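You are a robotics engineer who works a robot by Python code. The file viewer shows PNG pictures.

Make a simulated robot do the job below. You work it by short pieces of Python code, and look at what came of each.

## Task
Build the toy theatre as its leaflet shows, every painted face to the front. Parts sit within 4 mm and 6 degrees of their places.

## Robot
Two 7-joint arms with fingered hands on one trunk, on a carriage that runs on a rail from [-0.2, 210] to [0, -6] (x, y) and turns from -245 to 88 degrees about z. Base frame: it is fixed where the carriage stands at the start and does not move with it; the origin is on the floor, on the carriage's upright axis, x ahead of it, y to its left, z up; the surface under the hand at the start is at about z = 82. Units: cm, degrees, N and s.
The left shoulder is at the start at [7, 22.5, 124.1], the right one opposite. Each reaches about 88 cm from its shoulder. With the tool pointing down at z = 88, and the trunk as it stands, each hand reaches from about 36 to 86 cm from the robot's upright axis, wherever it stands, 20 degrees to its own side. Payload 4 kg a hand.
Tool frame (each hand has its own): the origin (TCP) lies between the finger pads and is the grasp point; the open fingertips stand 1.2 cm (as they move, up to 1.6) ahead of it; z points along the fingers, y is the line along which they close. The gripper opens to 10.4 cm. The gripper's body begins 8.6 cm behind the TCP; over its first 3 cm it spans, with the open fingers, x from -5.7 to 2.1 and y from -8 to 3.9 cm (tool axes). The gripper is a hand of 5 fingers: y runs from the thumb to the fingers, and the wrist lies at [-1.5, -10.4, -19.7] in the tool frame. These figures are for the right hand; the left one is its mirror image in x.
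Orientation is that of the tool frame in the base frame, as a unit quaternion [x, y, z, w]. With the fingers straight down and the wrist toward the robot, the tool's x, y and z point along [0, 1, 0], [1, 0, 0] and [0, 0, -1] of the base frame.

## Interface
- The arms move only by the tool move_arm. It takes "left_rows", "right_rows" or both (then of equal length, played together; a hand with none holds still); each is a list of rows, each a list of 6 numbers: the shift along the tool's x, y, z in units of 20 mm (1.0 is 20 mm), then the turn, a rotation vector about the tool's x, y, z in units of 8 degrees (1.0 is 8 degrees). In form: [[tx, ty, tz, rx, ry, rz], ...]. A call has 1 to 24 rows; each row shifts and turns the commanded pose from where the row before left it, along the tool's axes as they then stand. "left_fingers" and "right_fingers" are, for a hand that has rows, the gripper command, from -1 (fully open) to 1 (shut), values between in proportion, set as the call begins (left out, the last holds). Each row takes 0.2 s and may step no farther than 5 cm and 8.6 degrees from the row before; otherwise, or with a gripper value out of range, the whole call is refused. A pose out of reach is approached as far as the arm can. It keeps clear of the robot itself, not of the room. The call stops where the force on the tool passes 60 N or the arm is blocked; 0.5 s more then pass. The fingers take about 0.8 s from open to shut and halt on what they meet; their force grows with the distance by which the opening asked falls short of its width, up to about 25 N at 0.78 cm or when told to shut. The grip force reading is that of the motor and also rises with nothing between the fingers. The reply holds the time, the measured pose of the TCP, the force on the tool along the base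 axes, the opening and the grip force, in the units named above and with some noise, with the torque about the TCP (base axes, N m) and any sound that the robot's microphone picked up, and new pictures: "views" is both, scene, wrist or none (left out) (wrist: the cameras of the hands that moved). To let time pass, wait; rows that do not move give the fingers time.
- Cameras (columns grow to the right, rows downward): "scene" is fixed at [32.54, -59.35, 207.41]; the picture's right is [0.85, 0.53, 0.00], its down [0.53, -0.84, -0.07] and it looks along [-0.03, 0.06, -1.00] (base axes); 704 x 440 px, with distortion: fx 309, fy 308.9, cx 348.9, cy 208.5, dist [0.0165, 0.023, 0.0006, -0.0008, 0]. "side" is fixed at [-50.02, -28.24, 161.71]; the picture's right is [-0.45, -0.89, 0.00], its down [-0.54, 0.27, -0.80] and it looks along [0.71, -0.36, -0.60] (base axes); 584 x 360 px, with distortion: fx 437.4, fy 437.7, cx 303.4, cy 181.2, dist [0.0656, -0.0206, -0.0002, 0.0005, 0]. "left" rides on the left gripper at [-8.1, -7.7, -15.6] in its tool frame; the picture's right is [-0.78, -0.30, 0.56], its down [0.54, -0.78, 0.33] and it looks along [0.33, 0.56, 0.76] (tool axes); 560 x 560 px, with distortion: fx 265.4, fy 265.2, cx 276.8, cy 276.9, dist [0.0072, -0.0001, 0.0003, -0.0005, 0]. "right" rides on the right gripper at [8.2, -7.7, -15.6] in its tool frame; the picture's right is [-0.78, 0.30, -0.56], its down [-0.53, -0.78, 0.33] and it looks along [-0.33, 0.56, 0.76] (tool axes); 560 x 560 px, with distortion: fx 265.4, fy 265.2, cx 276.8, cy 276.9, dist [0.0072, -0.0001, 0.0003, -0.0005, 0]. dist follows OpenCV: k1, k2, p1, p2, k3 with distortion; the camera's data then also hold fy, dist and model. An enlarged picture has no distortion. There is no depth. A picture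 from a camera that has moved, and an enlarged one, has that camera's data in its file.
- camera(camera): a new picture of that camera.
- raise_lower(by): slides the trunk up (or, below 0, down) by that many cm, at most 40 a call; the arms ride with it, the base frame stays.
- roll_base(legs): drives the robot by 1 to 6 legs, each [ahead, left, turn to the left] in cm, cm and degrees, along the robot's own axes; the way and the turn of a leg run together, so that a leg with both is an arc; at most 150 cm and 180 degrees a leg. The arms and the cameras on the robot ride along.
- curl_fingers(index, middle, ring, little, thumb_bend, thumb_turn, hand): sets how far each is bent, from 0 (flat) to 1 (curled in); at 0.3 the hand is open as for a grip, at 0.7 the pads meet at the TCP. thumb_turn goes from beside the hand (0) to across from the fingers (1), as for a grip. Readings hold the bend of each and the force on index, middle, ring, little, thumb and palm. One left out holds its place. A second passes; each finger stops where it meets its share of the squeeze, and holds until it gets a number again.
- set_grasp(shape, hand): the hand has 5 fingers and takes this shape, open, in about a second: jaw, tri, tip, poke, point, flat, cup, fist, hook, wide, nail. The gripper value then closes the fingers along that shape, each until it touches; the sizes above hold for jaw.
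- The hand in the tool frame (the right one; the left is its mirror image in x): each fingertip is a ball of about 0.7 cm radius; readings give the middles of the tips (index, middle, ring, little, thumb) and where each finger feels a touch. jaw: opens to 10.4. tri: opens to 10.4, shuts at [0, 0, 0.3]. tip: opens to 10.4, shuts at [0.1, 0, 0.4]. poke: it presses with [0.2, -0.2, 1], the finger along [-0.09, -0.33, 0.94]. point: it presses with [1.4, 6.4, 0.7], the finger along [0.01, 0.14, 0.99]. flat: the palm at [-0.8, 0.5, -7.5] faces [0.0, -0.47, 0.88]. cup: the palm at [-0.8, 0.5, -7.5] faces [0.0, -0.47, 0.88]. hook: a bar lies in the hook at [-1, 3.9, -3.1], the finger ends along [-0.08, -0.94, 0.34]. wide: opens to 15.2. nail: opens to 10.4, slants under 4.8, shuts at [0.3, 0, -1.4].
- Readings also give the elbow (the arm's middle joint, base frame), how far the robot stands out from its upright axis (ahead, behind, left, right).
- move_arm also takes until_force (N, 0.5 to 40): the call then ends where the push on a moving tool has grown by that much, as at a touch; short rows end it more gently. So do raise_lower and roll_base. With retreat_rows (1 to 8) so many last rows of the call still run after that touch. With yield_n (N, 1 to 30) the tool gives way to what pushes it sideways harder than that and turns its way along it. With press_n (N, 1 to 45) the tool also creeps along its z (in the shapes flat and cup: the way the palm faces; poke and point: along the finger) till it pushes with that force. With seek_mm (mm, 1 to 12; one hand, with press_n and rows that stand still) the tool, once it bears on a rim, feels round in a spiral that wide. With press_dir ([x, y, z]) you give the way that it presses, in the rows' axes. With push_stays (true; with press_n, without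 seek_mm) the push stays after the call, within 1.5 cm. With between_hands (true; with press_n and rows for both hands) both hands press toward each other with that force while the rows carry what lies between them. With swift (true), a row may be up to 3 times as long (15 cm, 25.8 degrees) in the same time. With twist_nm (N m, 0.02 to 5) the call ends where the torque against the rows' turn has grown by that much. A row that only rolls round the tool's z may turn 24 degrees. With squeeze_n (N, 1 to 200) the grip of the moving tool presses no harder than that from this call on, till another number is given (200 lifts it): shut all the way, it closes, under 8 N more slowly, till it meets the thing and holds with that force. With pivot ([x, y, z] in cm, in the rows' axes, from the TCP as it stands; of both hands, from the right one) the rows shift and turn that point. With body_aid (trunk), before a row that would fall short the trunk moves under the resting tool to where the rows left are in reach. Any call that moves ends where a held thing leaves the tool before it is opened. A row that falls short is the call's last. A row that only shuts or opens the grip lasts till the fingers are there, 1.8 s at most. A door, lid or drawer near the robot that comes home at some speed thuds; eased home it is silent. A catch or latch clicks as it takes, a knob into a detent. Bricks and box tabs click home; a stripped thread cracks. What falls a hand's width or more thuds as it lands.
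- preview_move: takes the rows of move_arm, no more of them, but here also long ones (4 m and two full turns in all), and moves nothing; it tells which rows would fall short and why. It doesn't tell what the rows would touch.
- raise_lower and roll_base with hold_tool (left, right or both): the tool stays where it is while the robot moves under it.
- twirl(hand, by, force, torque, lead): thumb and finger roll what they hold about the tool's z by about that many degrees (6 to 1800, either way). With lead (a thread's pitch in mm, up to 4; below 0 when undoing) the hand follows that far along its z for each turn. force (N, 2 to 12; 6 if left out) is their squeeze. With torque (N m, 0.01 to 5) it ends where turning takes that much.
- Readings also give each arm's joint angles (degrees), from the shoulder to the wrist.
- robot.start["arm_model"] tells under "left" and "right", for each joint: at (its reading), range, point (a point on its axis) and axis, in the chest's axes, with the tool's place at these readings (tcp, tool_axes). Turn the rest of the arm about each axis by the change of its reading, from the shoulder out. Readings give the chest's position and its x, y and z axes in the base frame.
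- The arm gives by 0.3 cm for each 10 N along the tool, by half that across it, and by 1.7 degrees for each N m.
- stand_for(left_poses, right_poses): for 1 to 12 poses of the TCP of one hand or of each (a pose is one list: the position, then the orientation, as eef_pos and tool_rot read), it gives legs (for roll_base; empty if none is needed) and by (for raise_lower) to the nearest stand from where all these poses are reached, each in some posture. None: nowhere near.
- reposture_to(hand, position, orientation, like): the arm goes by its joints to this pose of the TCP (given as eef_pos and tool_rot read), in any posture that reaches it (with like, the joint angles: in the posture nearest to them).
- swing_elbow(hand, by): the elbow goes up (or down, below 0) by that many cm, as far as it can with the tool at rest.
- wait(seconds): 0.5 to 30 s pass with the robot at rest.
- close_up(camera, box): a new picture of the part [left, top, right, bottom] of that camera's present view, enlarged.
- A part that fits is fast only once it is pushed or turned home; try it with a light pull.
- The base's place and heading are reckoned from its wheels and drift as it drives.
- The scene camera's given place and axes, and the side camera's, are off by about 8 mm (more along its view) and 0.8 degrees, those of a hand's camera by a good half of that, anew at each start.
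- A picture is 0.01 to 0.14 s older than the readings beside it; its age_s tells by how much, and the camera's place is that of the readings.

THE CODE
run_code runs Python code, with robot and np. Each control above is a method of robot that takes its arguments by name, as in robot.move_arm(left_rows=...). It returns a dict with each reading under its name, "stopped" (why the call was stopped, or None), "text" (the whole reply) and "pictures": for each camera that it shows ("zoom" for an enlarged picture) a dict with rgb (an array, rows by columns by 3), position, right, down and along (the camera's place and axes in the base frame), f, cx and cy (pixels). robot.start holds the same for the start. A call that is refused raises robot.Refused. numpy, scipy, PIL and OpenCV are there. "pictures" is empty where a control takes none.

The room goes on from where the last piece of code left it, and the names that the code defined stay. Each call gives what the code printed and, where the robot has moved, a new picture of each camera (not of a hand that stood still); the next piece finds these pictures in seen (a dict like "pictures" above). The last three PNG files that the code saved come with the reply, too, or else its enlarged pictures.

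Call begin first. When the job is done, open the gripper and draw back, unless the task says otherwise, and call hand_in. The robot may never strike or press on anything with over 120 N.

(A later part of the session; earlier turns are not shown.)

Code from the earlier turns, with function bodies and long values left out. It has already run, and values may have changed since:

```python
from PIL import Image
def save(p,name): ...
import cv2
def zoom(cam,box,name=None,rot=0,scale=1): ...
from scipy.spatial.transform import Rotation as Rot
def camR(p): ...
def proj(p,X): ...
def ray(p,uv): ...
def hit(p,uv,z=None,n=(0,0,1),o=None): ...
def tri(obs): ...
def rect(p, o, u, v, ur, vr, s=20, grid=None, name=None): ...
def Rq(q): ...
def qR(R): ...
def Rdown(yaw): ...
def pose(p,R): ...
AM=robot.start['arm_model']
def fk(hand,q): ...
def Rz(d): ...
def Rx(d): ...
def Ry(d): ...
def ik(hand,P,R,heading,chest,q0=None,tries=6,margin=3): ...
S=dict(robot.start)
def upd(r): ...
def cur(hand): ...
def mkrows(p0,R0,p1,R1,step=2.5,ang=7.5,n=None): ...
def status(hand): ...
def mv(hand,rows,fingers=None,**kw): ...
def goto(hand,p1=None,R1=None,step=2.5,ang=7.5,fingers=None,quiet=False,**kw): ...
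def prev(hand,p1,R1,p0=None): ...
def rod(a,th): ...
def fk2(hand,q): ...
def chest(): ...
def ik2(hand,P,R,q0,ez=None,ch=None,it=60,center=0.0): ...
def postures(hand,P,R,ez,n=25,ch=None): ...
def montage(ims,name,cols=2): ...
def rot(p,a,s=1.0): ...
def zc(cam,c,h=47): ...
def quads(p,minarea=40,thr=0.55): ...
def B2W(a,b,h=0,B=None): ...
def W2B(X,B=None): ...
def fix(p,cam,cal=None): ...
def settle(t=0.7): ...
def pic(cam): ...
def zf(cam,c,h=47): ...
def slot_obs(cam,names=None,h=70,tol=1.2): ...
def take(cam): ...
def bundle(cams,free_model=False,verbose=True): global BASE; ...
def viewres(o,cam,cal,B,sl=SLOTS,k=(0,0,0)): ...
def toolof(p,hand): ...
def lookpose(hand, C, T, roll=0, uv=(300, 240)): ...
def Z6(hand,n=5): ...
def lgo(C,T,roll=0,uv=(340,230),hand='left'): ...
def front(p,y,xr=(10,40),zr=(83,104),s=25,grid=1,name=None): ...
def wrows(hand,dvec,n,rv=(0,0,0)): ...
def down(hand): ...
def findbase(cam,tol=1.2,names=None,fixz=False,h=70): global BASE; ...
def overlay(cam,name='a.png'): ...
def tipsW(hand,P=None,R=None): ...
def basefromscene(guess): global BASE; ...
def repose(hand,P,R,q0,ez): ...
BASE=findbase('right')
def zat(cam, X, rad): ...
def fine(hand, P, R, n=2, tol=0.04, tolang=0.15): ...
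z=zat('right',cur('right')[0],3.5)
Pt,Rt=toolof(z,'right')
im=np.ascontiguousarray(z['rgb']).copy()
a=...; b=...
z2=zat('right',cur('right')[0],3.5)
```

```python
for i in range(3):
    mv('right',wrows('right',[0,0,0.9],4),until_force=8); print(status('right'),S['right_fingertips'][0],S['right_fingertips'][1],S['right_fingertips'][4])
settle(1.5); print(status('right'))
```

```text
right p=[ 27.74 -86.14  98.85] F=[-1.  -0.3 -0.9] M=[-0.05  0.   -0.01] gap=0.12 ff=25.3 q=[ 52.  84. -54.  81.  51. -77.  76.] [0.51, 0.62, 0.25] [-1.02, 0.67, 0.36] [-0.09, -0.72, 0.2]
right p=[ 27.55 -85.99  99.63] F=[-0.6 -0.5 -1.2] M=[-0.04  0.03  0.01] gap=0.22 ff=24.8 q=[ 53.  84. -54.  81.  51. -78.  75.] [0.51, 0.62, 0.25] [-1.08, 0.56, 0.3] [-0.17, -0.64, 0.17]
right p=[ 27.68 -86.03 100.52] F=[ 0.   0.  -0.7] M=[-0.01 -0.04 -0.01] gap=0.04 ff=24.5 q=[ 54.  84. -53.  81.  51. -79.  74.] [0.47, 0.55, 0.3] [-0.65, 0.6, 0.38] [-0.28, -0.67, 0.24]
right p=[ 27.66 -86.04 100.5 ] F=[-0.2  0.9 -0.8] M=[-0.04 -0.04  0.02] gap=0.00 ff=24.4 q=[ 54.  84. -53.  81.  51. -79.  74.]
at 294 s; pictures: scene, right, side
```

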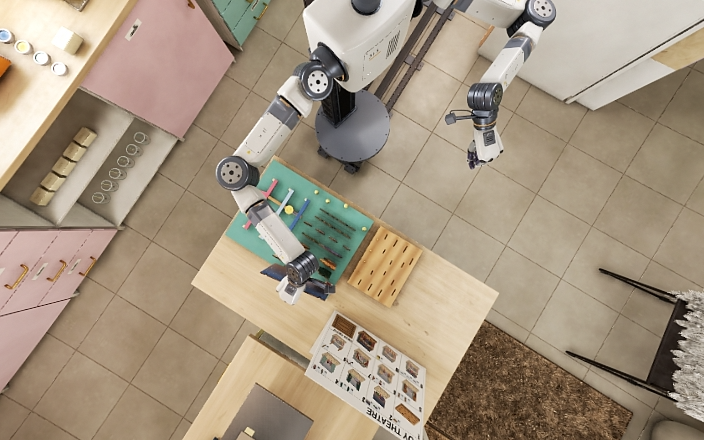

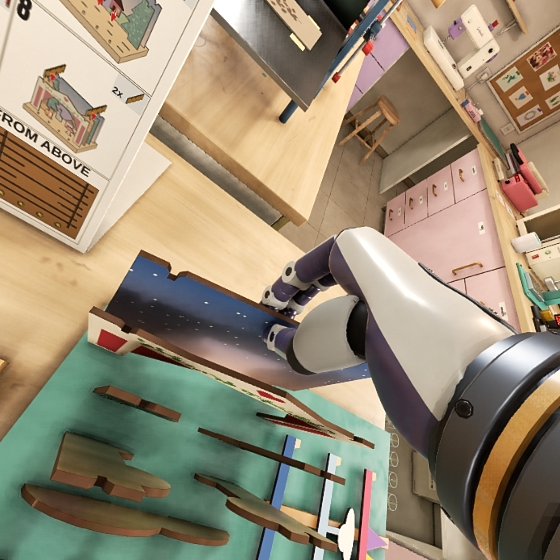

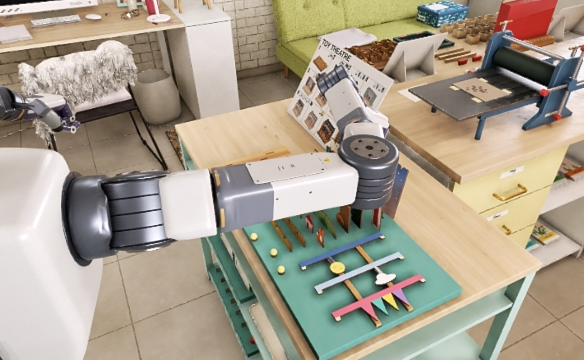

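```python
print(S['right_fingertips'],S['right_finger forces'])
z=zat('right',[28,-86,95],12); z2=zat('scene',[26,-85,95],13); z3=zat('side',[20,-86,92],14)
b=rect(z2,[0,0,101.5],[1,0,0],[0,-1,0],(10,42),(76,96),s=30,grid=1)
save(z,'a.png'); montage([b,z3['rgb']],'b.png',cols=1)
```

```text
[[0.89, 0.44, 0.32], [-0.89, 0.72, 0.38], [-2.56, -0.36, -6.52], [-3.69, -0.55, -7.14], [-0.4, -0.61, 0.21]] [7.3, 13.3, 0.0, 0.0, 20.5, 0.1]
at 294 s; pictures: a.png, b.png
```

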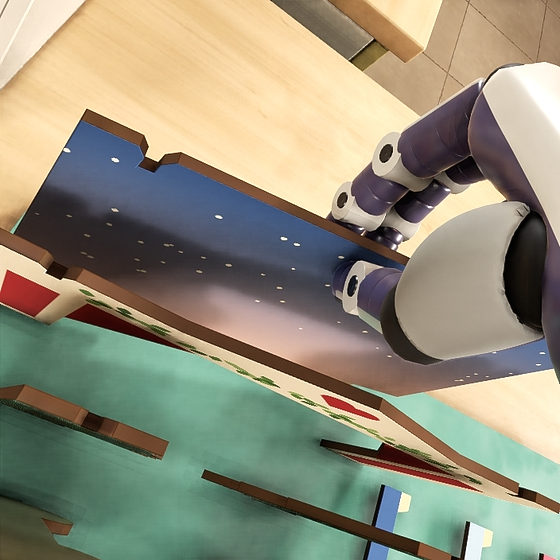

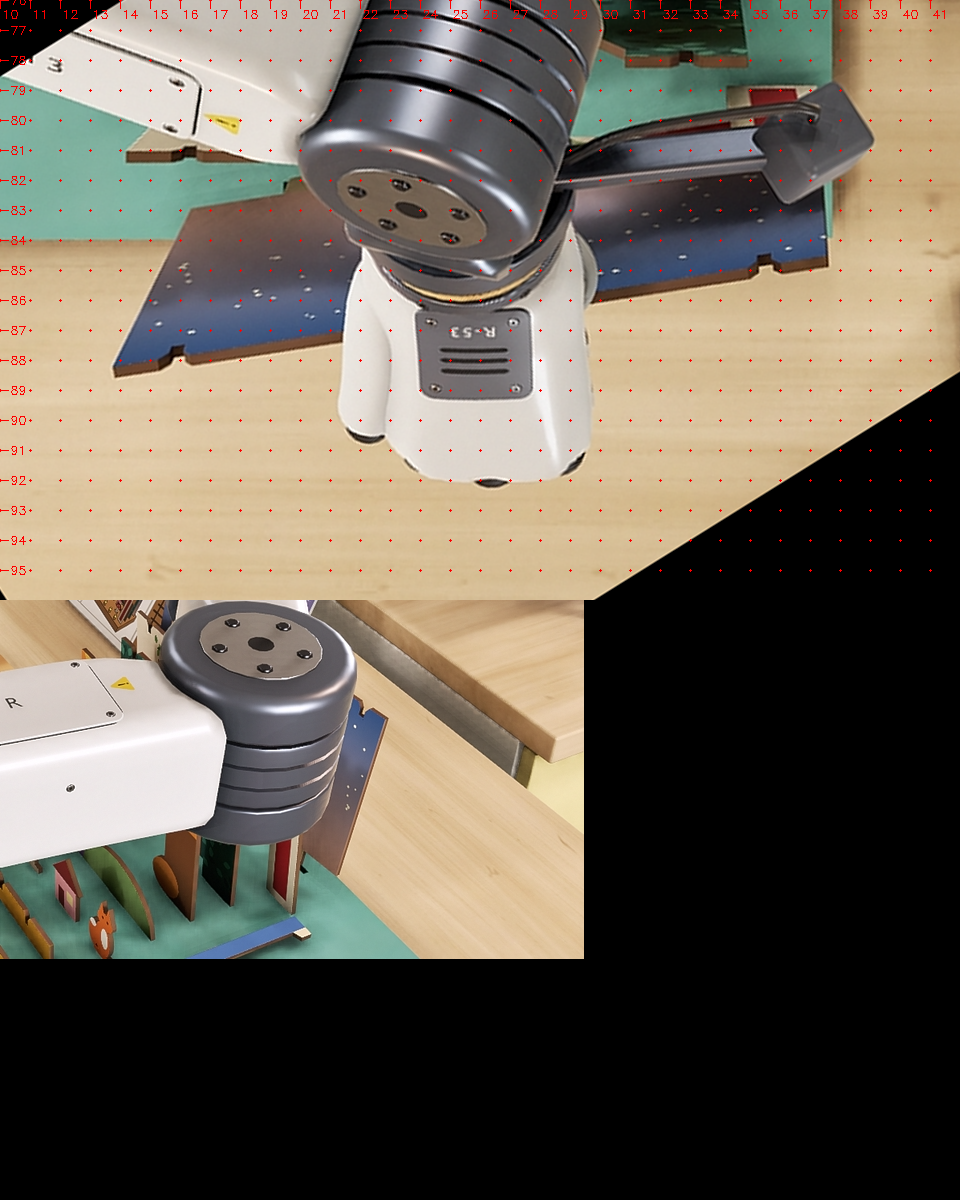

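```python
mv('right',wrows('right',[0,-2.5,0.6],8)); settle(1.0)
def tips3(hand='right'):
    t=np.array(S[hand+'_fingertips']); return 'idx %s mid %s th %s f %s gap %.2f'%(t[0],t[1],t[4],np.array(S[hand+'_finger forces'])[[0,1,4]],S[hand+'_finger_gap'])
print(tips3())
def look1():
    z2=zat('scene',[26,-87,95],13); return rect(z2,[0,0,cur('right')[0][2]+1],[1,0,0],[0,-1,0],(10,42),(79,94),s=22,grid=1), zat('right',cur('right')[0]+[0,0,-6],14)['rgb']
a,b=look1()
mv('right',[[0]*6]*6,fingers=1.0,squeeze_n=10); settle(1.5); print(tips3(),status('right'))
c,d=look1()
montage([a,c],'a.png',cols=1); montage([b,d],'b.png')
```

```text
idx [0.89 0.65 0.37] mid [-0.89  0.55  0.35] th [-0.01 -0.72  0.24] f [ 9.4 11.7 21. ] gap 0.00
idx [0.87 0.5  0.4 ] mid [-0.84  0.62  0.4 ] th [ 0.02 -0.85  0.33] f [4.1 4.1 8.1] gap 0.07 right p=[ 27.78 -88.45 101.22] F=[ 0.4 -0.6 -0.2] M=[ 0.   -0.01 -0.01] gap=0.07 ff=9.9 q=[ 56.  81. -52.  75.  50. -79.  69.]
at 300 s; pictures: scene, right, side, a.png, b.png
```

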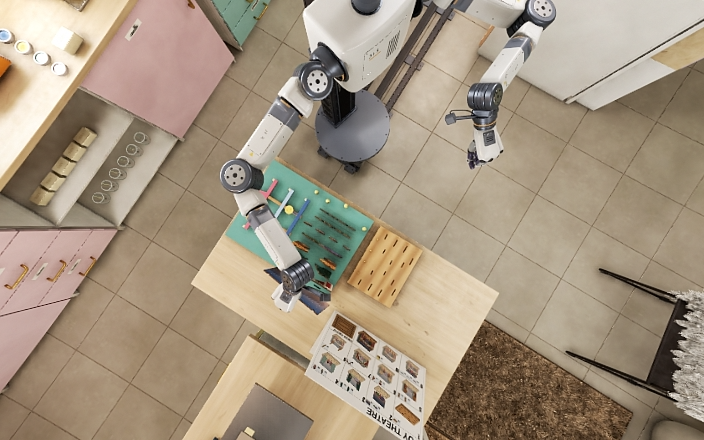

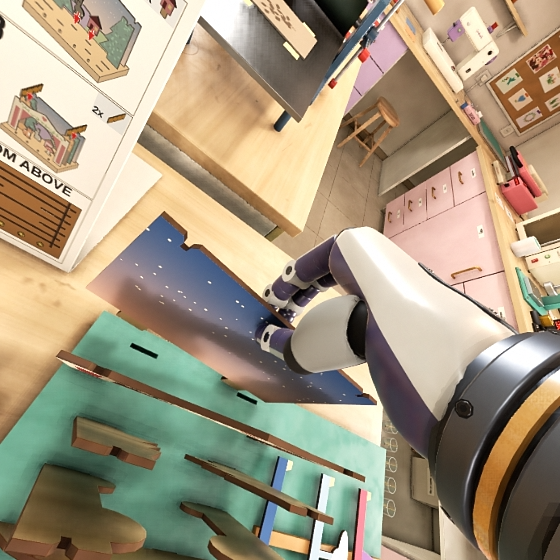

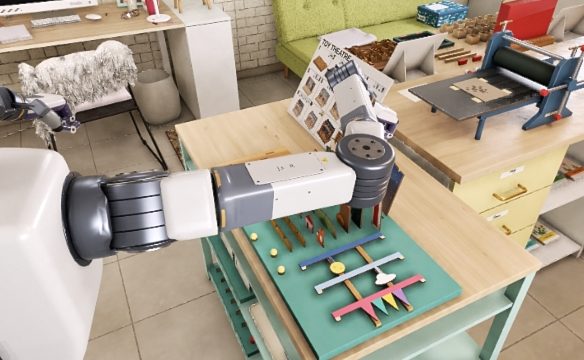

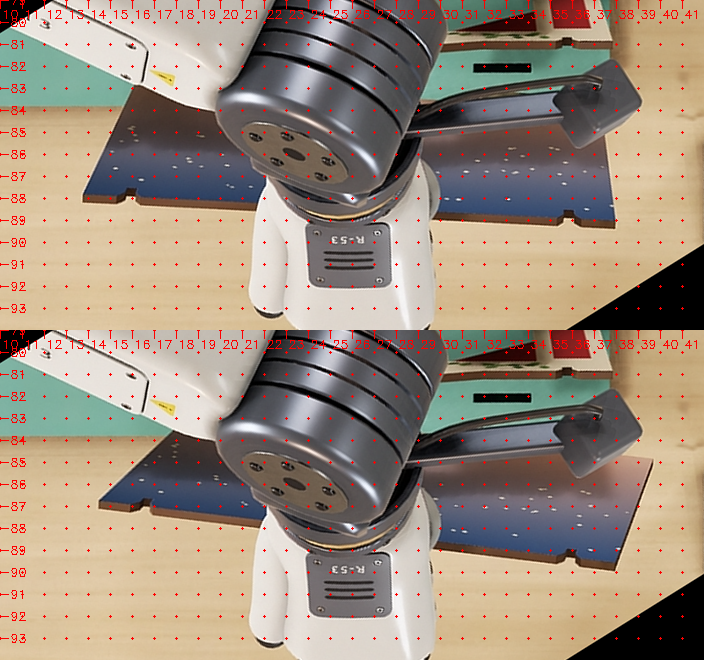

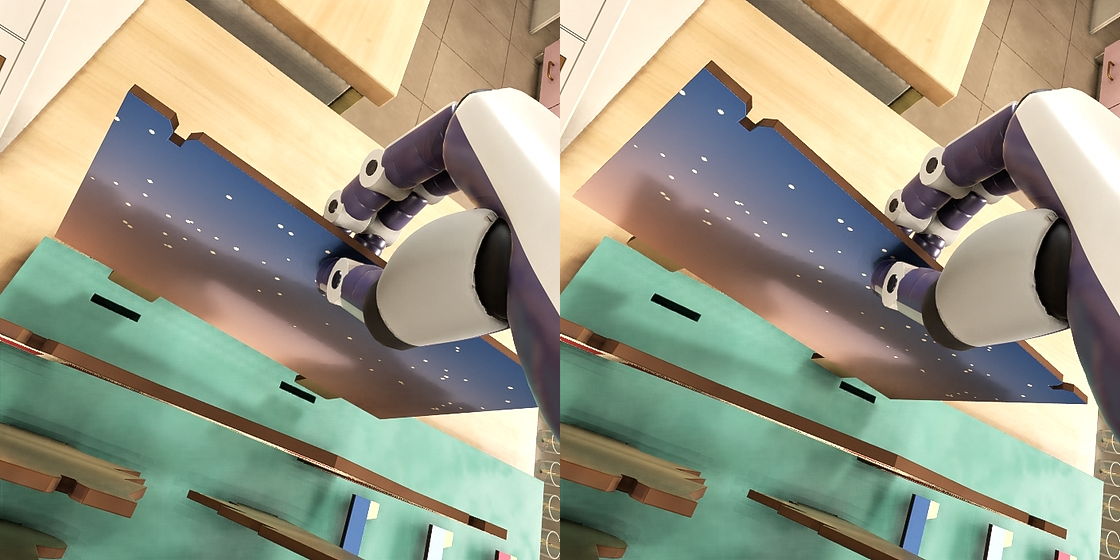

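```python
mv('right',[[0]*6]*4,fingers=1.0,squeeze_n=200); settle(1.0); print(tips3())
mv('right',wrows('right',[0,-0.5,4],10)); settle(1.0); print(tips3(),status('right'))
c,d=look1()
settle(5); print(tips3()); e,f_=look1()
montage([c,e],'a.png',cols=1); montage([d,f_],'b.png')
for roll in (-40,-20,0,20):
    for C in ([59,-34,100],[56,-36,100],[46,-40,100]):
        P,R=lookpose('left',C,[C[0],-65,88],roll,(380,270)); q,e,el=ik2('left',P,R,S['left_joint angles']); print(roll,C,P,R[:,2],np.round(q),round(e,2),el)
```

```text
idx [0.64 0.67 0.35] mid [-0.98  0.69  0.42] th [-0.23 -0.65  0.21] f [10.5 10.6 21. ] gap 0.06
idx [0.98 0.52 0.43] mid [-1.14  0.59  0.42] th [-0.21 -0.74  0.27] f [10.2 11.9 22. ] gap 0.00 right p=[ 27.63 -88.9  105.02] F=[ 0.4  1.4 -1.4] M=[-0.04  0.02  0.01] gap=0.00 ff=25.4 q=[ 60.  81. -49.  73.  49. -84.  64.]
idx [1.02 0.48 0.34] mid [-0.65  0.49  0.23] th [ 0.16 -0.71  0.22] f [13.9 10.8 24.5] gap 0.00
-40 [59, -34, 100] [ 65.39 -48.7   89.53] [-0.27 -0.72 -0.63] [ 62. -23. -21.   4. 108. -42. -75.] 8.7 [ 35.17  -4.73 104.61]
-40 [56, -36, 100] [ 62.39 -50.46  89.2 ] [-0.27 -0.71 -0.65] [  71.  -23. -147.    2.   57.   40.  109.] 7.57 [ 39.73  -5.51 114.56]
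-40 [46, -40, 100] [ 52.39 -53.84  88.42] [-0.27 -0.67 -0.69] [  62.  -23. -147.    2.   48.   33.  109.] 7.91 [ 35.82  -7.37 108.91]
-20 [59, -34, 100] [ 66.52 -49.59  91.82] [-0.15 -0.7  -0.7 ] [  82.  -17. -141.   22.   62.   40.   80.] 9.99 [ 37.25  -7.64 112.29]
-20 [56, -36, 100] [ 63.52 -51.4   91.47] [-0.15 -0.68 -0.72] [  82.  -18. -141.   22.   61.   37.   80.] 7.93 [ 37.13  -7.61 111.95]
-20 [46, -40, 100] [ 53.52 -54.9   90.63] [-0.15 -0.64 -0.75] [  69.  -23. -147.    2.   51.   36.   92.] 3.49 [ 37.57  -7.87 113.67]
0 [59, -34, 100] [ 66.75 -50.56  94.33] [-0.   -0.69 -0.73] [  78.  -23. -147.    6.   56.   46.   74.] 8.71 [ 40.57  -5.44 118.17]
0 [56, -36, 100] [ 63.75 -52.43  93.95] [ 0.   -0.67 -0.74] [  76.  -23. -147.    2.   53.   47.   78.] 7.99 [ 40.29  -5.72 117.65]
0 [46, -40, 100] [ 53.75 -56.07  93.06] [-0.   -0.63 -0.78] [  72.  -23. -147.    2.   48.   40.   78.] 5.53 [ 38.19  -7.77 115.36]
20 [59, -34, 100] [ 66.05 -51.5   96.77] [ 0.15 -0.7  -0.7 ] [  79.  -23. -147.    2.   51.   52.   61.] 8.34 [ 40.55  -5.66 119.11]
20 [56, -36, 100] [ 63.05 -53.42  96.37] [ 0.15 -0.68 -0.72] [  78.  -23. -147.    2.   49.   50.   62.] 7.34 [ 40.37  -5.85 118.8 ]
20 [46, -40, 100] [ 53.05 -57.2   95.41] [ 0.15 -0.64 -0.75] [  83.  -23. -141.   25.   50.   33.   50.] 14.26 [ 37.52  -7.71 113.14]
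at 311 s; pictures: scene, right, side, a.png, b.png
```

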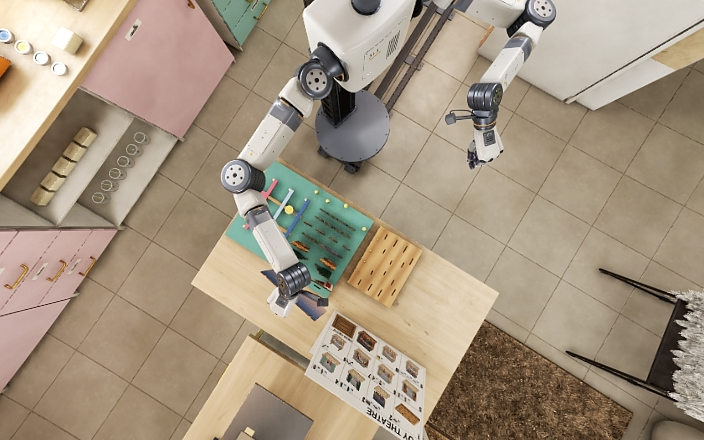

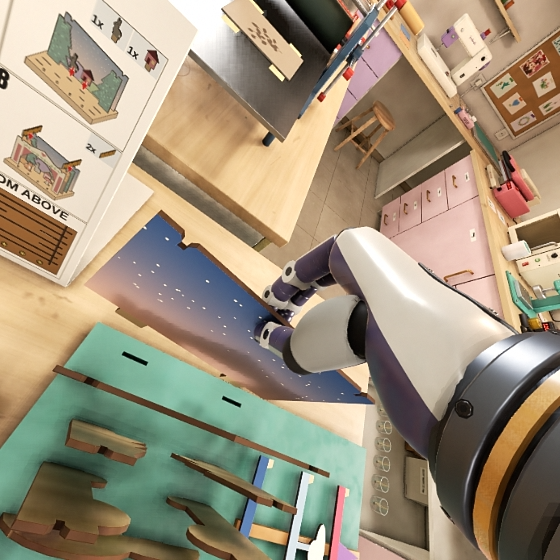

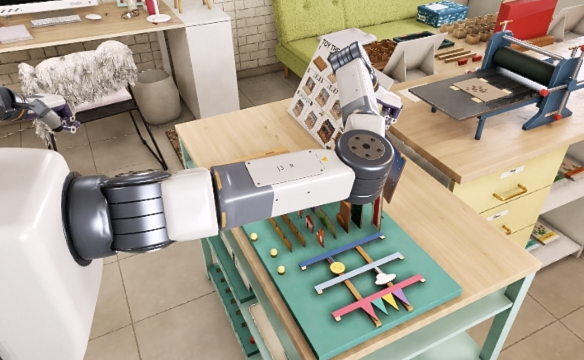

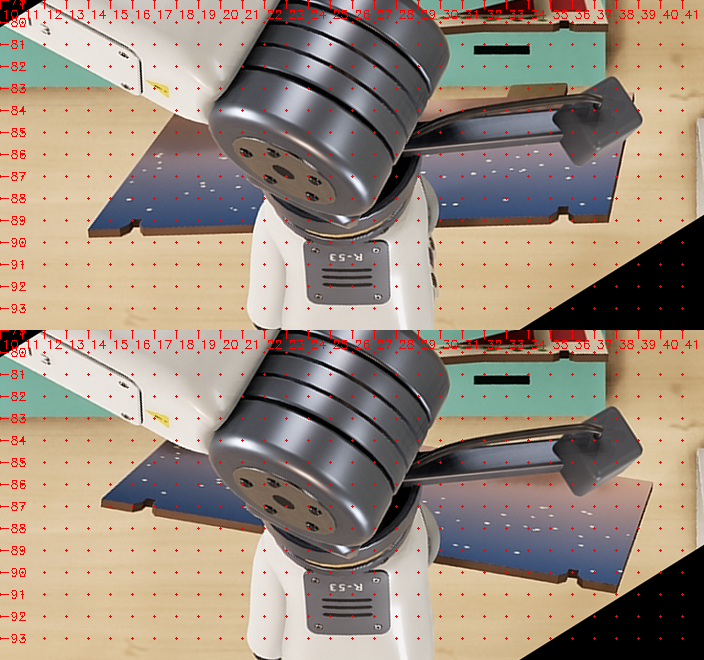

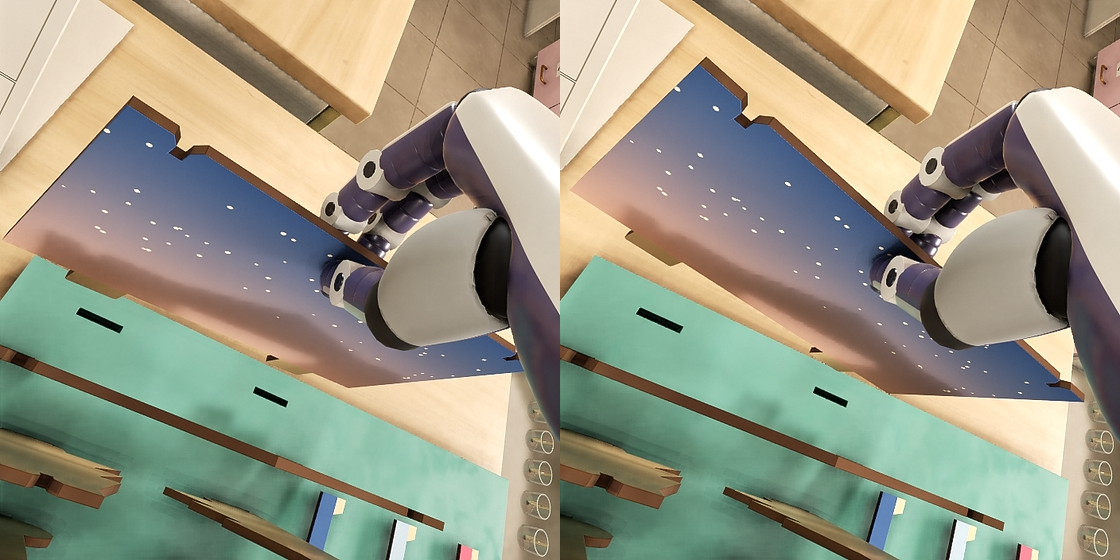

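```python
def bluecorner():
    z=zoom('right',[60,170,260,370]); im=np.asarray(z['rgb']).astype(int)
    m=((im[...,2]>im[...,0]+15)&(im[...,2]>im[...,1]+10)).astype(np.uint8); m[:,480:]=0
    m=cv2.morphologyEx(m,cv2.MORPH_OPEN,np.ones((3,3),np.uint8)); n,l,st,_=cv2.connectedComponentsWithStats(m); k=1+np.argmax(st[1:,4]); ys,xs=np.nonzero(l==k)
    i=np.argmin(ys+0.0*xs); j=np.argmin(xs); return xs[i],ys[i],xs[j],ys[j]
def series(n=10,dt=0.5):
    for i in range(n):
        settle(dt); print(S['clock'],bluecorner(),tips3())
series(12)
Image.fromarray(np.zeros((8,8,3),np.uint8)).save('a.png')
```

```text
311.4 (np.int64(243), np.int64(178), np.int64(151), np.int64(265)) idx [1.02 0.48 0.34] mid [-0.74  0.76  0.39] th [-0.01 -0.65  0.18] f [10.  11.7 21.5] gap 0.00
311.9 (np.int64(240), np.int64(183), np.int64(154), np.int64(272)) idx [1.02 0.36 0.28] mid [-0.86  0.61  0.28] th [-0.02 -0.78  0.2 ] f [11.6 11.4 22.9] gap 0.00
312.4 (np.int64(269), np.int64(154), np.int64(196), np.int64(247)) idx [0.4  0.58 0.39] mid [-1.01  0.64  0.3 ] th [-0.22 -0.71  0.2 ] f [10.8 10.6 21.1] gap 0.00
312.9 (np.int64(231), np.int64(228), np.int64(142), np.int64(317)) idx [1.05 0.24 0.28] mid [-0.69  0.66  0.4 ] th [-0.25 -0.69  0.2 ] f [ 9.  13.2 22. ] gap 0.00
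313.5 (np.int64(248), np.int64(200), np.int64(163), np.int64(290)) idx [0.79 0.49 0.28] mid [-0.99  0.67  0.52] th [-0.25 -0.69  0.2 ] f [ 9.4 11.9 21.3] gap 0.03
314.0 (np.int64(226), np.int64(241), np.int64(134), np.int64(329)) idx [1.27 0.18 0.38] mid [-0.85  0.66  0.41] th [-0.22 -0.65  0.21] f [11.  12.9 23.9] gap 0.01
314.5 (np.int64(242), np.int64(206), np.int64(156), np.int64(297)) idx [0.97 0.42 0.34] mid [-0.85  0.66  0.41] th [-0.22 -0.65  0.21] f [ 9.9 12.3 22. ] gap 0.01
315.0 (np.int64(243), np.int64(205), np.int64(156), np.int64(295)) idx [0.97 0.42 0.34] mid [-0.85  0.66  0.41] th [-0.22 -0.65  0.21] f [ 9.8 12.4 21.9] gap 0.01
315.5 (np.int64(353), np.int64(68), np.int64(276), np.int64(151)) idx [0.27 0.64 0.29] mid [-0.95  0.24  0.17] th [ 0.27 -0.73  0.24] f [13.3  7.1 19.9] gap 0.12
316.0 (np.int64(349), np.int64(46), np.int64(258), np.int64(129)) idx [0.89 0.55 0.39] mid [-0.79  0.22  0.13] th [ 0.64 -0.79  0.26] f [13.7  9.9 23.4] gap 0.02
316.5 (np.int64(348), np.int64(48), np.int64(254), np.int64(132)) idx [0.89 0.55 0.39] mid [-0.68  0.17  0.04] th [ 0.55 -0.8   0.17] f [13.9 10.1 23.9] gap 0.02
317.0 (np.int64(300), np.int64(100), np.int64(184), np.int64(181)) idx [1.17 0.51 0.39] mid [-1.    0.5   0.31] th [ 0.38 -0.82  0.28] f [12.6  9.7 22.2] gap 0.02
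at 317 s; pictures: scene, side, a.png
```

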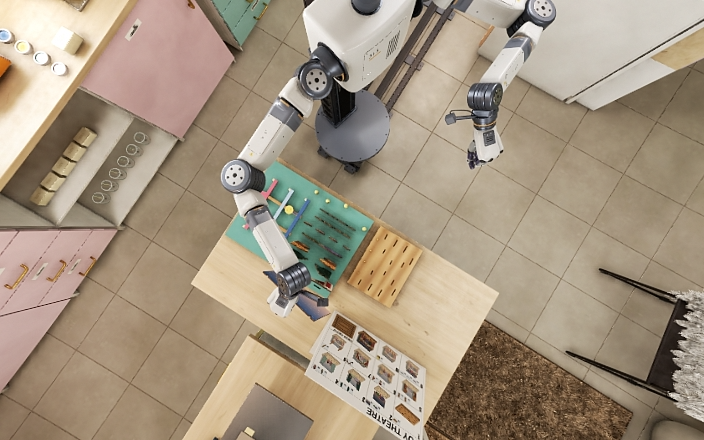

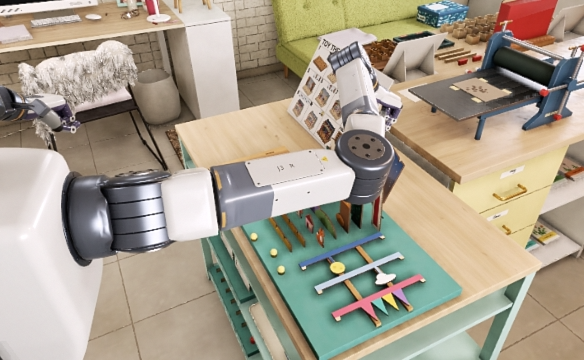

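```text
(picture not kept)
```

```python
def bluecorner():
    z=zoom('right',[60,170,260,370]); im=np.asarray(z['rgb']).astype(int)
    m=((im[...,2]>im[...,0]+15)&(im[...,2]>im[...,1]+10)).astype(np.uint8); m[:,480:]=0
    m=cv2.morphologyEx(m,cv2.MORPH_OPEN,np.ones((3,3),np.uint8)); n,l,st,_=cv2.connectedComponentsWithStats(m); k=1+np.argmax(st[1:,4]); ys,xs=np.nonzero(l==k)
    i=np.argmin(ys+0.0*xs); j=np.argmin(xs); return [int(v) for v in (xs[i],ys[i],xs[j],ys[j])]
mv('right',[[0]*6]*3,squeeze_n=10)
series(10); print(S['right_bend'])
save(zat('right',cur('right')[0]+[0,0,-6],14),'a.png')
```

```text
318.5 [265, 196, 134, 279] idx [0.78 0.49 0.29] mid [-0.94  0.86  0.3 ] th [-0.35 -0.78  0.23] f [3.  4.8 7.8] gap 0.05
319.1 [266, 183, 142, 262] idx [0.78 0.49 0.29] mid [-0.91  0.7   0.37] th [-0.35 -0.78  0.23] f [3.3 4.6 7.9] gap 0.06
319.6 [271, 164, 159, 237] idx [0.87 0.65 0.42] mid [-0.91  0.7   0.37] th [-0.22 -0.78  0.29] f [3.6 4.3 7.8] gap 0.06
320.1 [274, 156, 160, 231] idx [0.87 0.65 0.42] mid [-0.91  0.7   0.37] th [-0.07 -0.82  0.29] f [3.8 4.  7.8] gap 0.06
320.6 [274, 155, 160, 230] idx [0.87 0.65 0.42] mid [-0.91  0.7   0.37] th [-0.07 -0.82  0.29] f [3.7 3.9 7.9] gap 0.06
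321.1 [274, 155, 163, 228] idx [0.87 0.65 0.42] mid [-0.91  0.7   0.37] th [-0.07 -0.82  0.29] f [3.7 4.1 7.8] gap 0.06
321.6 [282, 138, 174, 211] idx [0.87 0.65 0.42] mid [-0.91  0.7   0.37] th [-0.02 -0.8   0.25] f [4.2 4.2 8.2] gap 0.02
322.1 [280, 139, 174, 211] idx [0.87 0.65 0.42] mid [-0.91  0.7   0.37] th [-0.02 -0.8   0.25] f [4.2 4.1 8.2] gap 0.02
322.6 [282, 138, 173, 212] idx [0.87 0.65 0.42] mid [-0.91  0.7   0.37] th [-0.02 -0.8   0.25] f [4.2 4.1 8.2] gap 0.02
323.1 [282, 138, 172, 212] idx [0.87 0.65 0.42] mid [-0.91  0.7   0.37] th [-0.02 -0.8   0.25] f [4.3 4.1 8.2] gap 0.02
[0.7, 0.7, 1.0, 1.0, 0.7, 1.0]
at 323 s; pictures: scene, side, a.png
```

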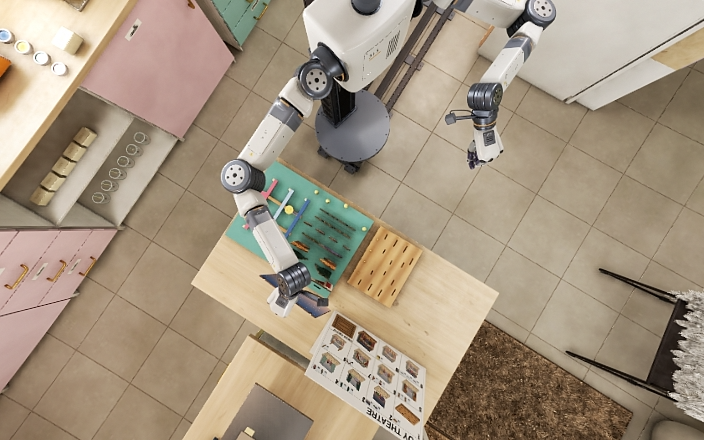

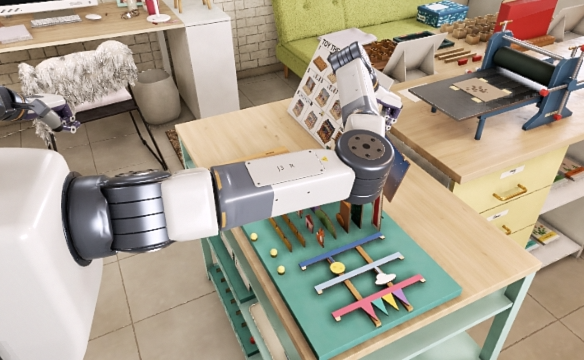

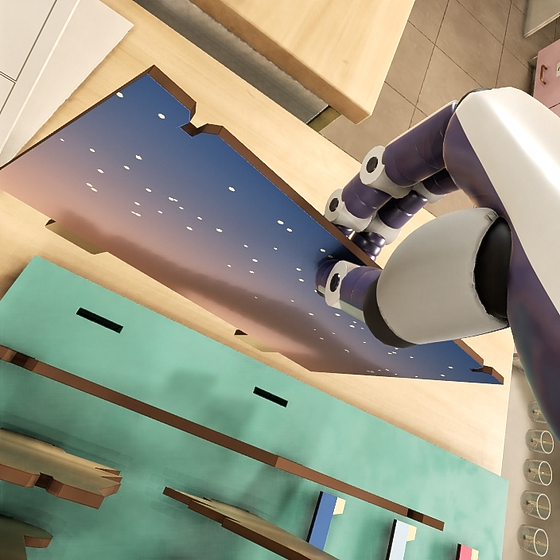

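```python
def findlook(hand,C,T,uvs=((470,130),(480,200),(420,100),(400,200),(490,300),(340,100)),rolls=range(-120,121,20),q0=None,zmin=90,ymin=-49,show=3):
    out=[]; rg=np.array(AM[hand]['range']); q0=q0 or [75,5,-70,60,60,-60,30]
    for uv in uvs:
        for roll in rolls:
            P,R=lookpose(hand,C,T,roll,uv)
            body=P+np.array([[0,0,-1],[5,3,-3],[-2,3,-3],[2,4,-8],[0,-4,-5]])@R.T
            if ((body[:,2]<zmin)&(body[:,1]<ymin)).any() or body[:,1].min()<ymin-3: continue
            q,e,el=ik2(hand,P,R,q0,it=40)
            if e<0.05:
                m=min(np.min(q-rg[:,0]),np.min(rg[:,1]-q),abs(q[5])-10,q[3]-15); out.append((m,uv,roll,P,R,q,el))
    out.sort(key=lambda t:-t[0])
    for o in out[:show]: print('margin %.0f'%o[0],o[1],o[2],o[3],o[4][:,2],np.round(o[5]),np.round(o[6]))
    return out
print(S['chest position'])
for C in ([59,-30,103],[59,-34,103],[52,-38,102],[45,-42,100]):
    print(C); o=findlook('left',C,[C[0]+0.5,-65,88])
Image.fromarray(np.zeros((8,8,3),np.uint8)).save('a.png')
```

```text
[0.13, -6.02, 122.35]
[59, -30, 103]
margin 26 (480, 200) -80 [ 54.03 -37.99  86.33] [-0.51 -0.75 -0.42] [ 50.   3. -59.  60.  66. -49.  75.] [ 39.   7. 101.]
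margin 26 (480, 200) -100 [ 50.18 -39.02  88.6 ] [-0.51 -0.82 -0.25] [ 48.   3. -57.  66.  68. -56.  94.] [ 38.   7. 100.]
margin 26 (470, 130) -100 [ 48.02 -38.02  89.53] [-0.67 -0.72 -0.18] [ 48.   3. -55.  63.  79. -61.  79.] [ 38.   7. 101.]
[59, -34, 103]
margin 20 (480, 200) -100 [ 50.18 -42.37  88.21] [-0.51 -0.81 -0.29] [ 51.  -3. -58.  58.  66. -56.  95.] [ 38.   3. 102.]
margin 20 (480, 200) -80 [ 54.03 -41.23  85.98] [-0.51 -0.73 -0.45] [ 53.  -3. -60.  51.  65. -50.  75.] [ 39.   3. 103.]
margin 20 (470, 130) -100 [ 48.02 -41.42  89.18] [-0.66 -0.72 -0.21] [ 52.  -3. -56.  54.  78. -61.  80.] [ 38.   3. 102.]
[52, -38, 102]
margin 17 (480, 200) -80 [ 47.04 -44.77  84.79] [-0.51 -0.72 -0.47] [ 50.  -6. -65.  58.  54. -50.  89.] [ 37.   2. 101.]
margin 17 (470, 130) -80 [ 44.85 -43.5   85.12] [-0.67 -0.6  -0.44] [ 51.  -6. -63.  56.  67. -55.  73.] [ 37.   2. 102.]
margin 16 (480, 200) -60 [ 51.51 -44.22  83.9 ] [-0.45 -0.64 -0.63] [ 53.  -7. -66.  52.  53. -42.  71.] [ 37.   1. 103.]
[45, -42, 100]
margin 11 (470, 130) -80 [ 37.86 -47.48  83.1 ] [-0.66 -0.6  -0.44] [ 47. -12. -68.  57.  58. -51.  82.] [ 34.  -1. 100.]
margin 11 (470, 130) -60 [ 42.56 -46.58  81.57] [-0.58 -0.5  -0.64] [ 51. -12. -70.  52.  56. -47.  66.] [ 35.  -1. 102.]
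margin 11 (480, 200) -60 [ 44.53 -48.18  81.89] [-0.45 -0.64 -0.63] [ 49. -12. -71.  54.  41. -41.  83.] [ 35.  -1. 101.]
at 323 s; pictures: a.png
```

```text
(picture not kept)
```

```python
def leftview(x,y=-33,z=103,roll=-100,uv=(480,200),tz=88,ty=-65):
    P,R=lookpose('left',[x,y,z],[x+np.tan(np.radians(BASE[3]))*(y-ty),ty,tz],roll,uv); t=prev('left',P,R)
    if 'every row' not in t: print(t.split('\n')[0]); return False
    goto('left',P,R); return True
P,R=lookpose('left',[59,-24,108],[59.4,-65,88],-100,(480,200)); print(prev('left',P,R)); goto('left',P,R)
goto('right',[27.7,-87,114],Rdown(-90),step=0.8); print(tips3())
upd(robot.raise_lower(by=8)); print(status('right'),tips3())
```

```text
every row is in reach
left fingertips at the last pose, as now bent (base frame): [[53.3, -27.9, 95.5], [52.1, -27.0, 94.9], [51.2, -25.7, 94.5], [50.7, -24.6, 94.1], [53.5, -32.0, 93.2]]
left p=[ 50.14 -32.26  93.09] F=[0.9 0.  0.3] M=[ 0.01 -0.02 -0.01] gap=9.61 ff=0.1 q=[ 49.  14. -56.  82.  69. -64. 102.] err 0.09 cm 0.4 deg
right p=[ 27.67 -87.09 114.19] F=[-0.3  0.2 -1.2] M=[-0.01 -0.03 -0.02] gap=0.02 ff=10.4 q=[ 70.  79. -44.  76.  45. -96.  58.] err 0.21 cm 0.2 deg
idx [0.93 0.69 0.41] mid [-0.87  0.66  0.42] th [-0.02 -0.77  0.3 ] f [4.4 4.1 8.4] gap 0.02
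right p=[ 27.68 -87.25 122.12] F=[-0.2  0.3 -1.1] M=[-0.02 -0.02 -0.02] gap=0.02 ff=9.9 q=[ 73.  79. -48.  76.  46. -96.  58.] idx [0.93 0.69 0.41] mid [-0.87  0.66  0.42] th [-0.02 -0.77  0.3 ] f [4.3 4.2 8.4] gap 0.02
at 331 s; pictures: scene, right, left, side
```

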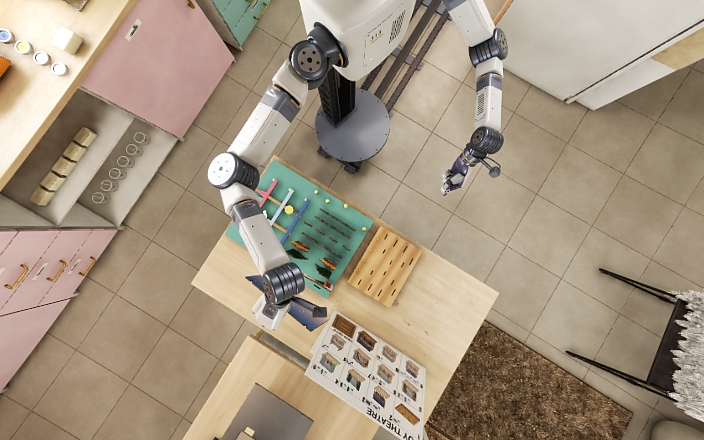

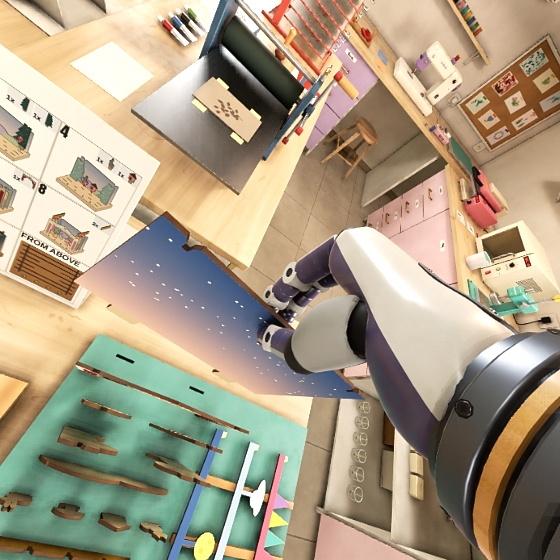

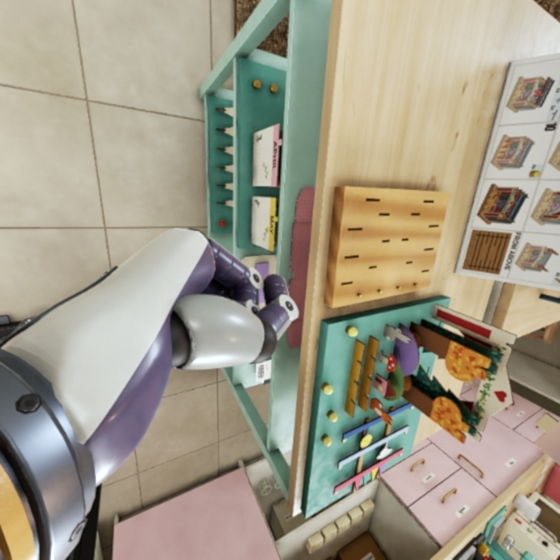

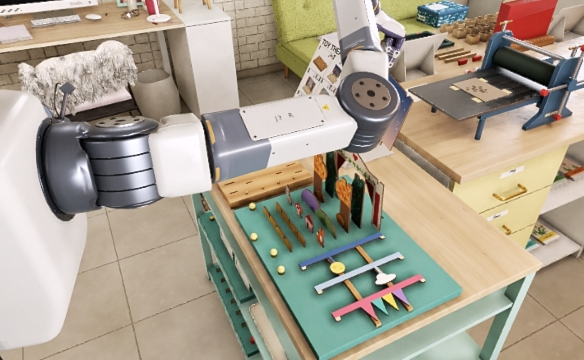

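```python
goto('right',[28,-87,124],Rdown(-90),step=0.7)
goto('right',[32,-69,124],Rdown(-80),step=1.2,ang=3); print(tips3())
goto('right',[52,-63,122],Rdown(-10),step=1.2,ang=3); print(tips3())
goto('right',B2W(6.75,1.8,33),Rdown(5),step=1.0,ang=3); print(tips3(),S['right_elbow'])
upd(robot.raise_lower(by=-10)); print(status('right'),tips3(),S['chest position'])
leftview(59.2,-32,103)
```

```text
right p=[ 27.89 -86.87 124.02] F=[ 0.4  0.3 -0.7] M=[-0.04  0.01  0.02] gap=0.02 ff=9.7 q=[ 76.  78. -47.  74.  44. -99.  57.] err 0.17 cm 0.4 deg
right p=[ 31.96 -68.91 123.84] F=[ 0.7  0.3 -1.1] M=[0.02 0.04 0.02] gap=0.02 ff=9.5 q=[  71.   77.  -44.  107.   53. -113.   75.] err 0.19 cm 0.5 deg
idx [0.89 0.59 0.43] mid [-0.89  0.55  0.42] th [-0.02 -0.77  0.3 ] f [3.9 3.8 7.7] gap 0.02
right p=[ 52.08 -63.01 122.  ] F=[-0.4 -0.2 -1.6] M=[-0.04 -0.03  0.  ] gap=0.02 ff=10.3 q=[ 76.  55. -47.  78.  68. -82.  10.] err 0.08 cm 0.4 deg
idx [0.82 0.58 0.48] mid [-0.94  0.69  0.4 ] th [-0.1  -0.82  0.36] f [3.9 3.8 7.6] gap 0.02
right p=[ 59.51 -63.   117.59] F=[-0.1 -1.4 -2.2] M=[-0.02 -0.02 -0.01] gap=0.04 ff=9.8 q=[ 78.  42. -48.  54.  72. -76. -17.] err 0.10 cm 0.3 deg
idx [0.82 0.58 0.48] mid [-1.03  0.63  0.46] th [-0.1  -0.82  0.36] f [4.  3.9 7.8] gap 0.04 [20.23, -57.4, 126.4]
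right p=[ 59.4  -62.94 107.74] F=[-0.6  0.5 -1.4] M=[-0.02 -0.01 -0.01] gap=0.04 ff=10.1 q=[ 79.  43. -49.  54.  72. -75. -16.] idx [0.82 0.58 0.48] mid [-1.03  0.63  0.46] th [-0.1  -0.82  0.36] f [4.1 3.7 7.8] gap 0.04 [0.03, -6.02, 120.64]
left p=[ 50.38 -40.78  88.26] F=[-0.8 -0.1  0.1] M=[-0.02  0.02 -0.03] gap=9.61 ff=0.1 q=[ 51.   0. -58.  63.  68. -58.  96.] err 0.16 cm 0.2 deg
at 346 s; pictures: scene, right, left, side
```

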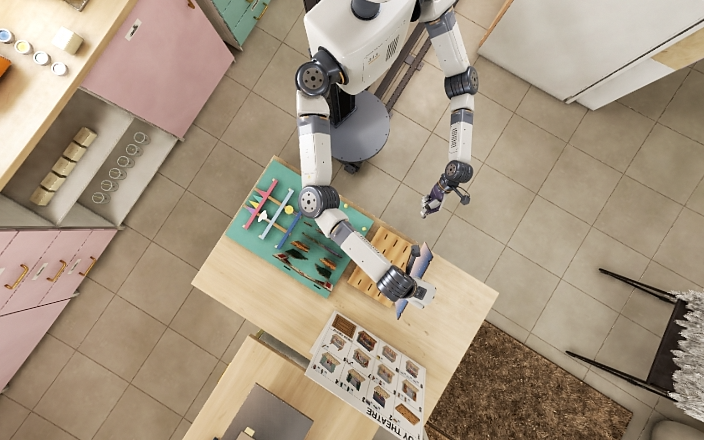

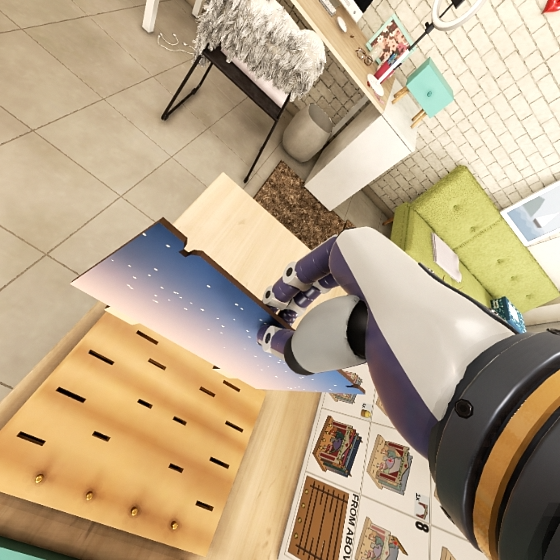

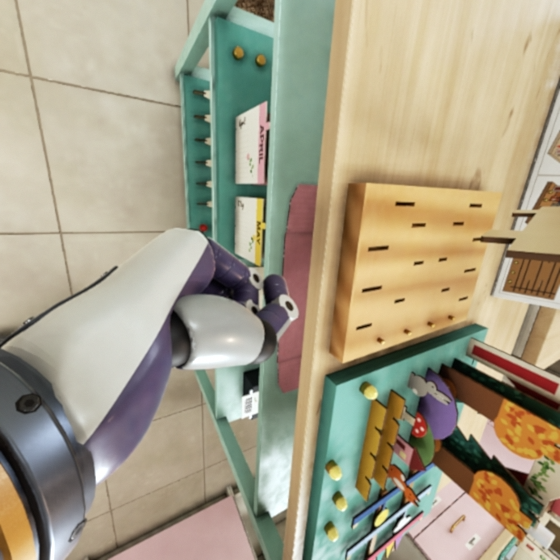

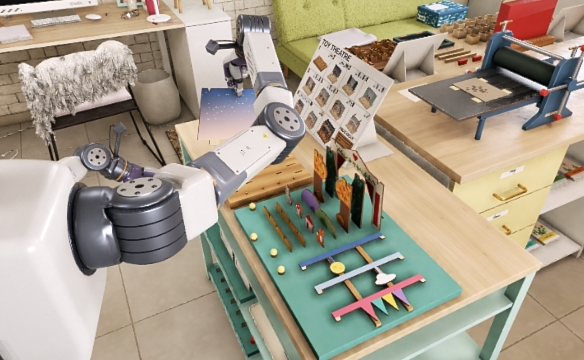

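```python
leftview(58,-31,103,uv=(410,200)); settle(1.0)
Pc=cur('right')[0]+[0,0,-8]
zr=zat('right',Pc+[0,3,0],15); zl=zat('left',Pc+[0,5,-3],13); zs=zat('side',Pc,13)
def grid(p,s=2,step=50):
    im=cv2.resize(np.asarray(p['rgb']).astype(np.uint8),None,fx=s,fy=s,interpolation=cv2.INTER_CUBIC)
    return im
Image.fromarray(grid(zr)).save('a.png'); Image.fromarray(grid(zl)).save('b.png'); Image.fromarray(grid(zs)).save('c.png')
```

```text
left p=[ 51.71 -41.51  88.38] F=[ 0.3  0.2 -1.2] M=[0.   0.03 0.03] gap=9.61 ff=0.0 q=[ 48.   0. -55.  60.  72. -46.  72.] err 0.18 cm 0.2 deg
at 348 s; pictures: scene, left, side, a.png, b.png, c.png
```

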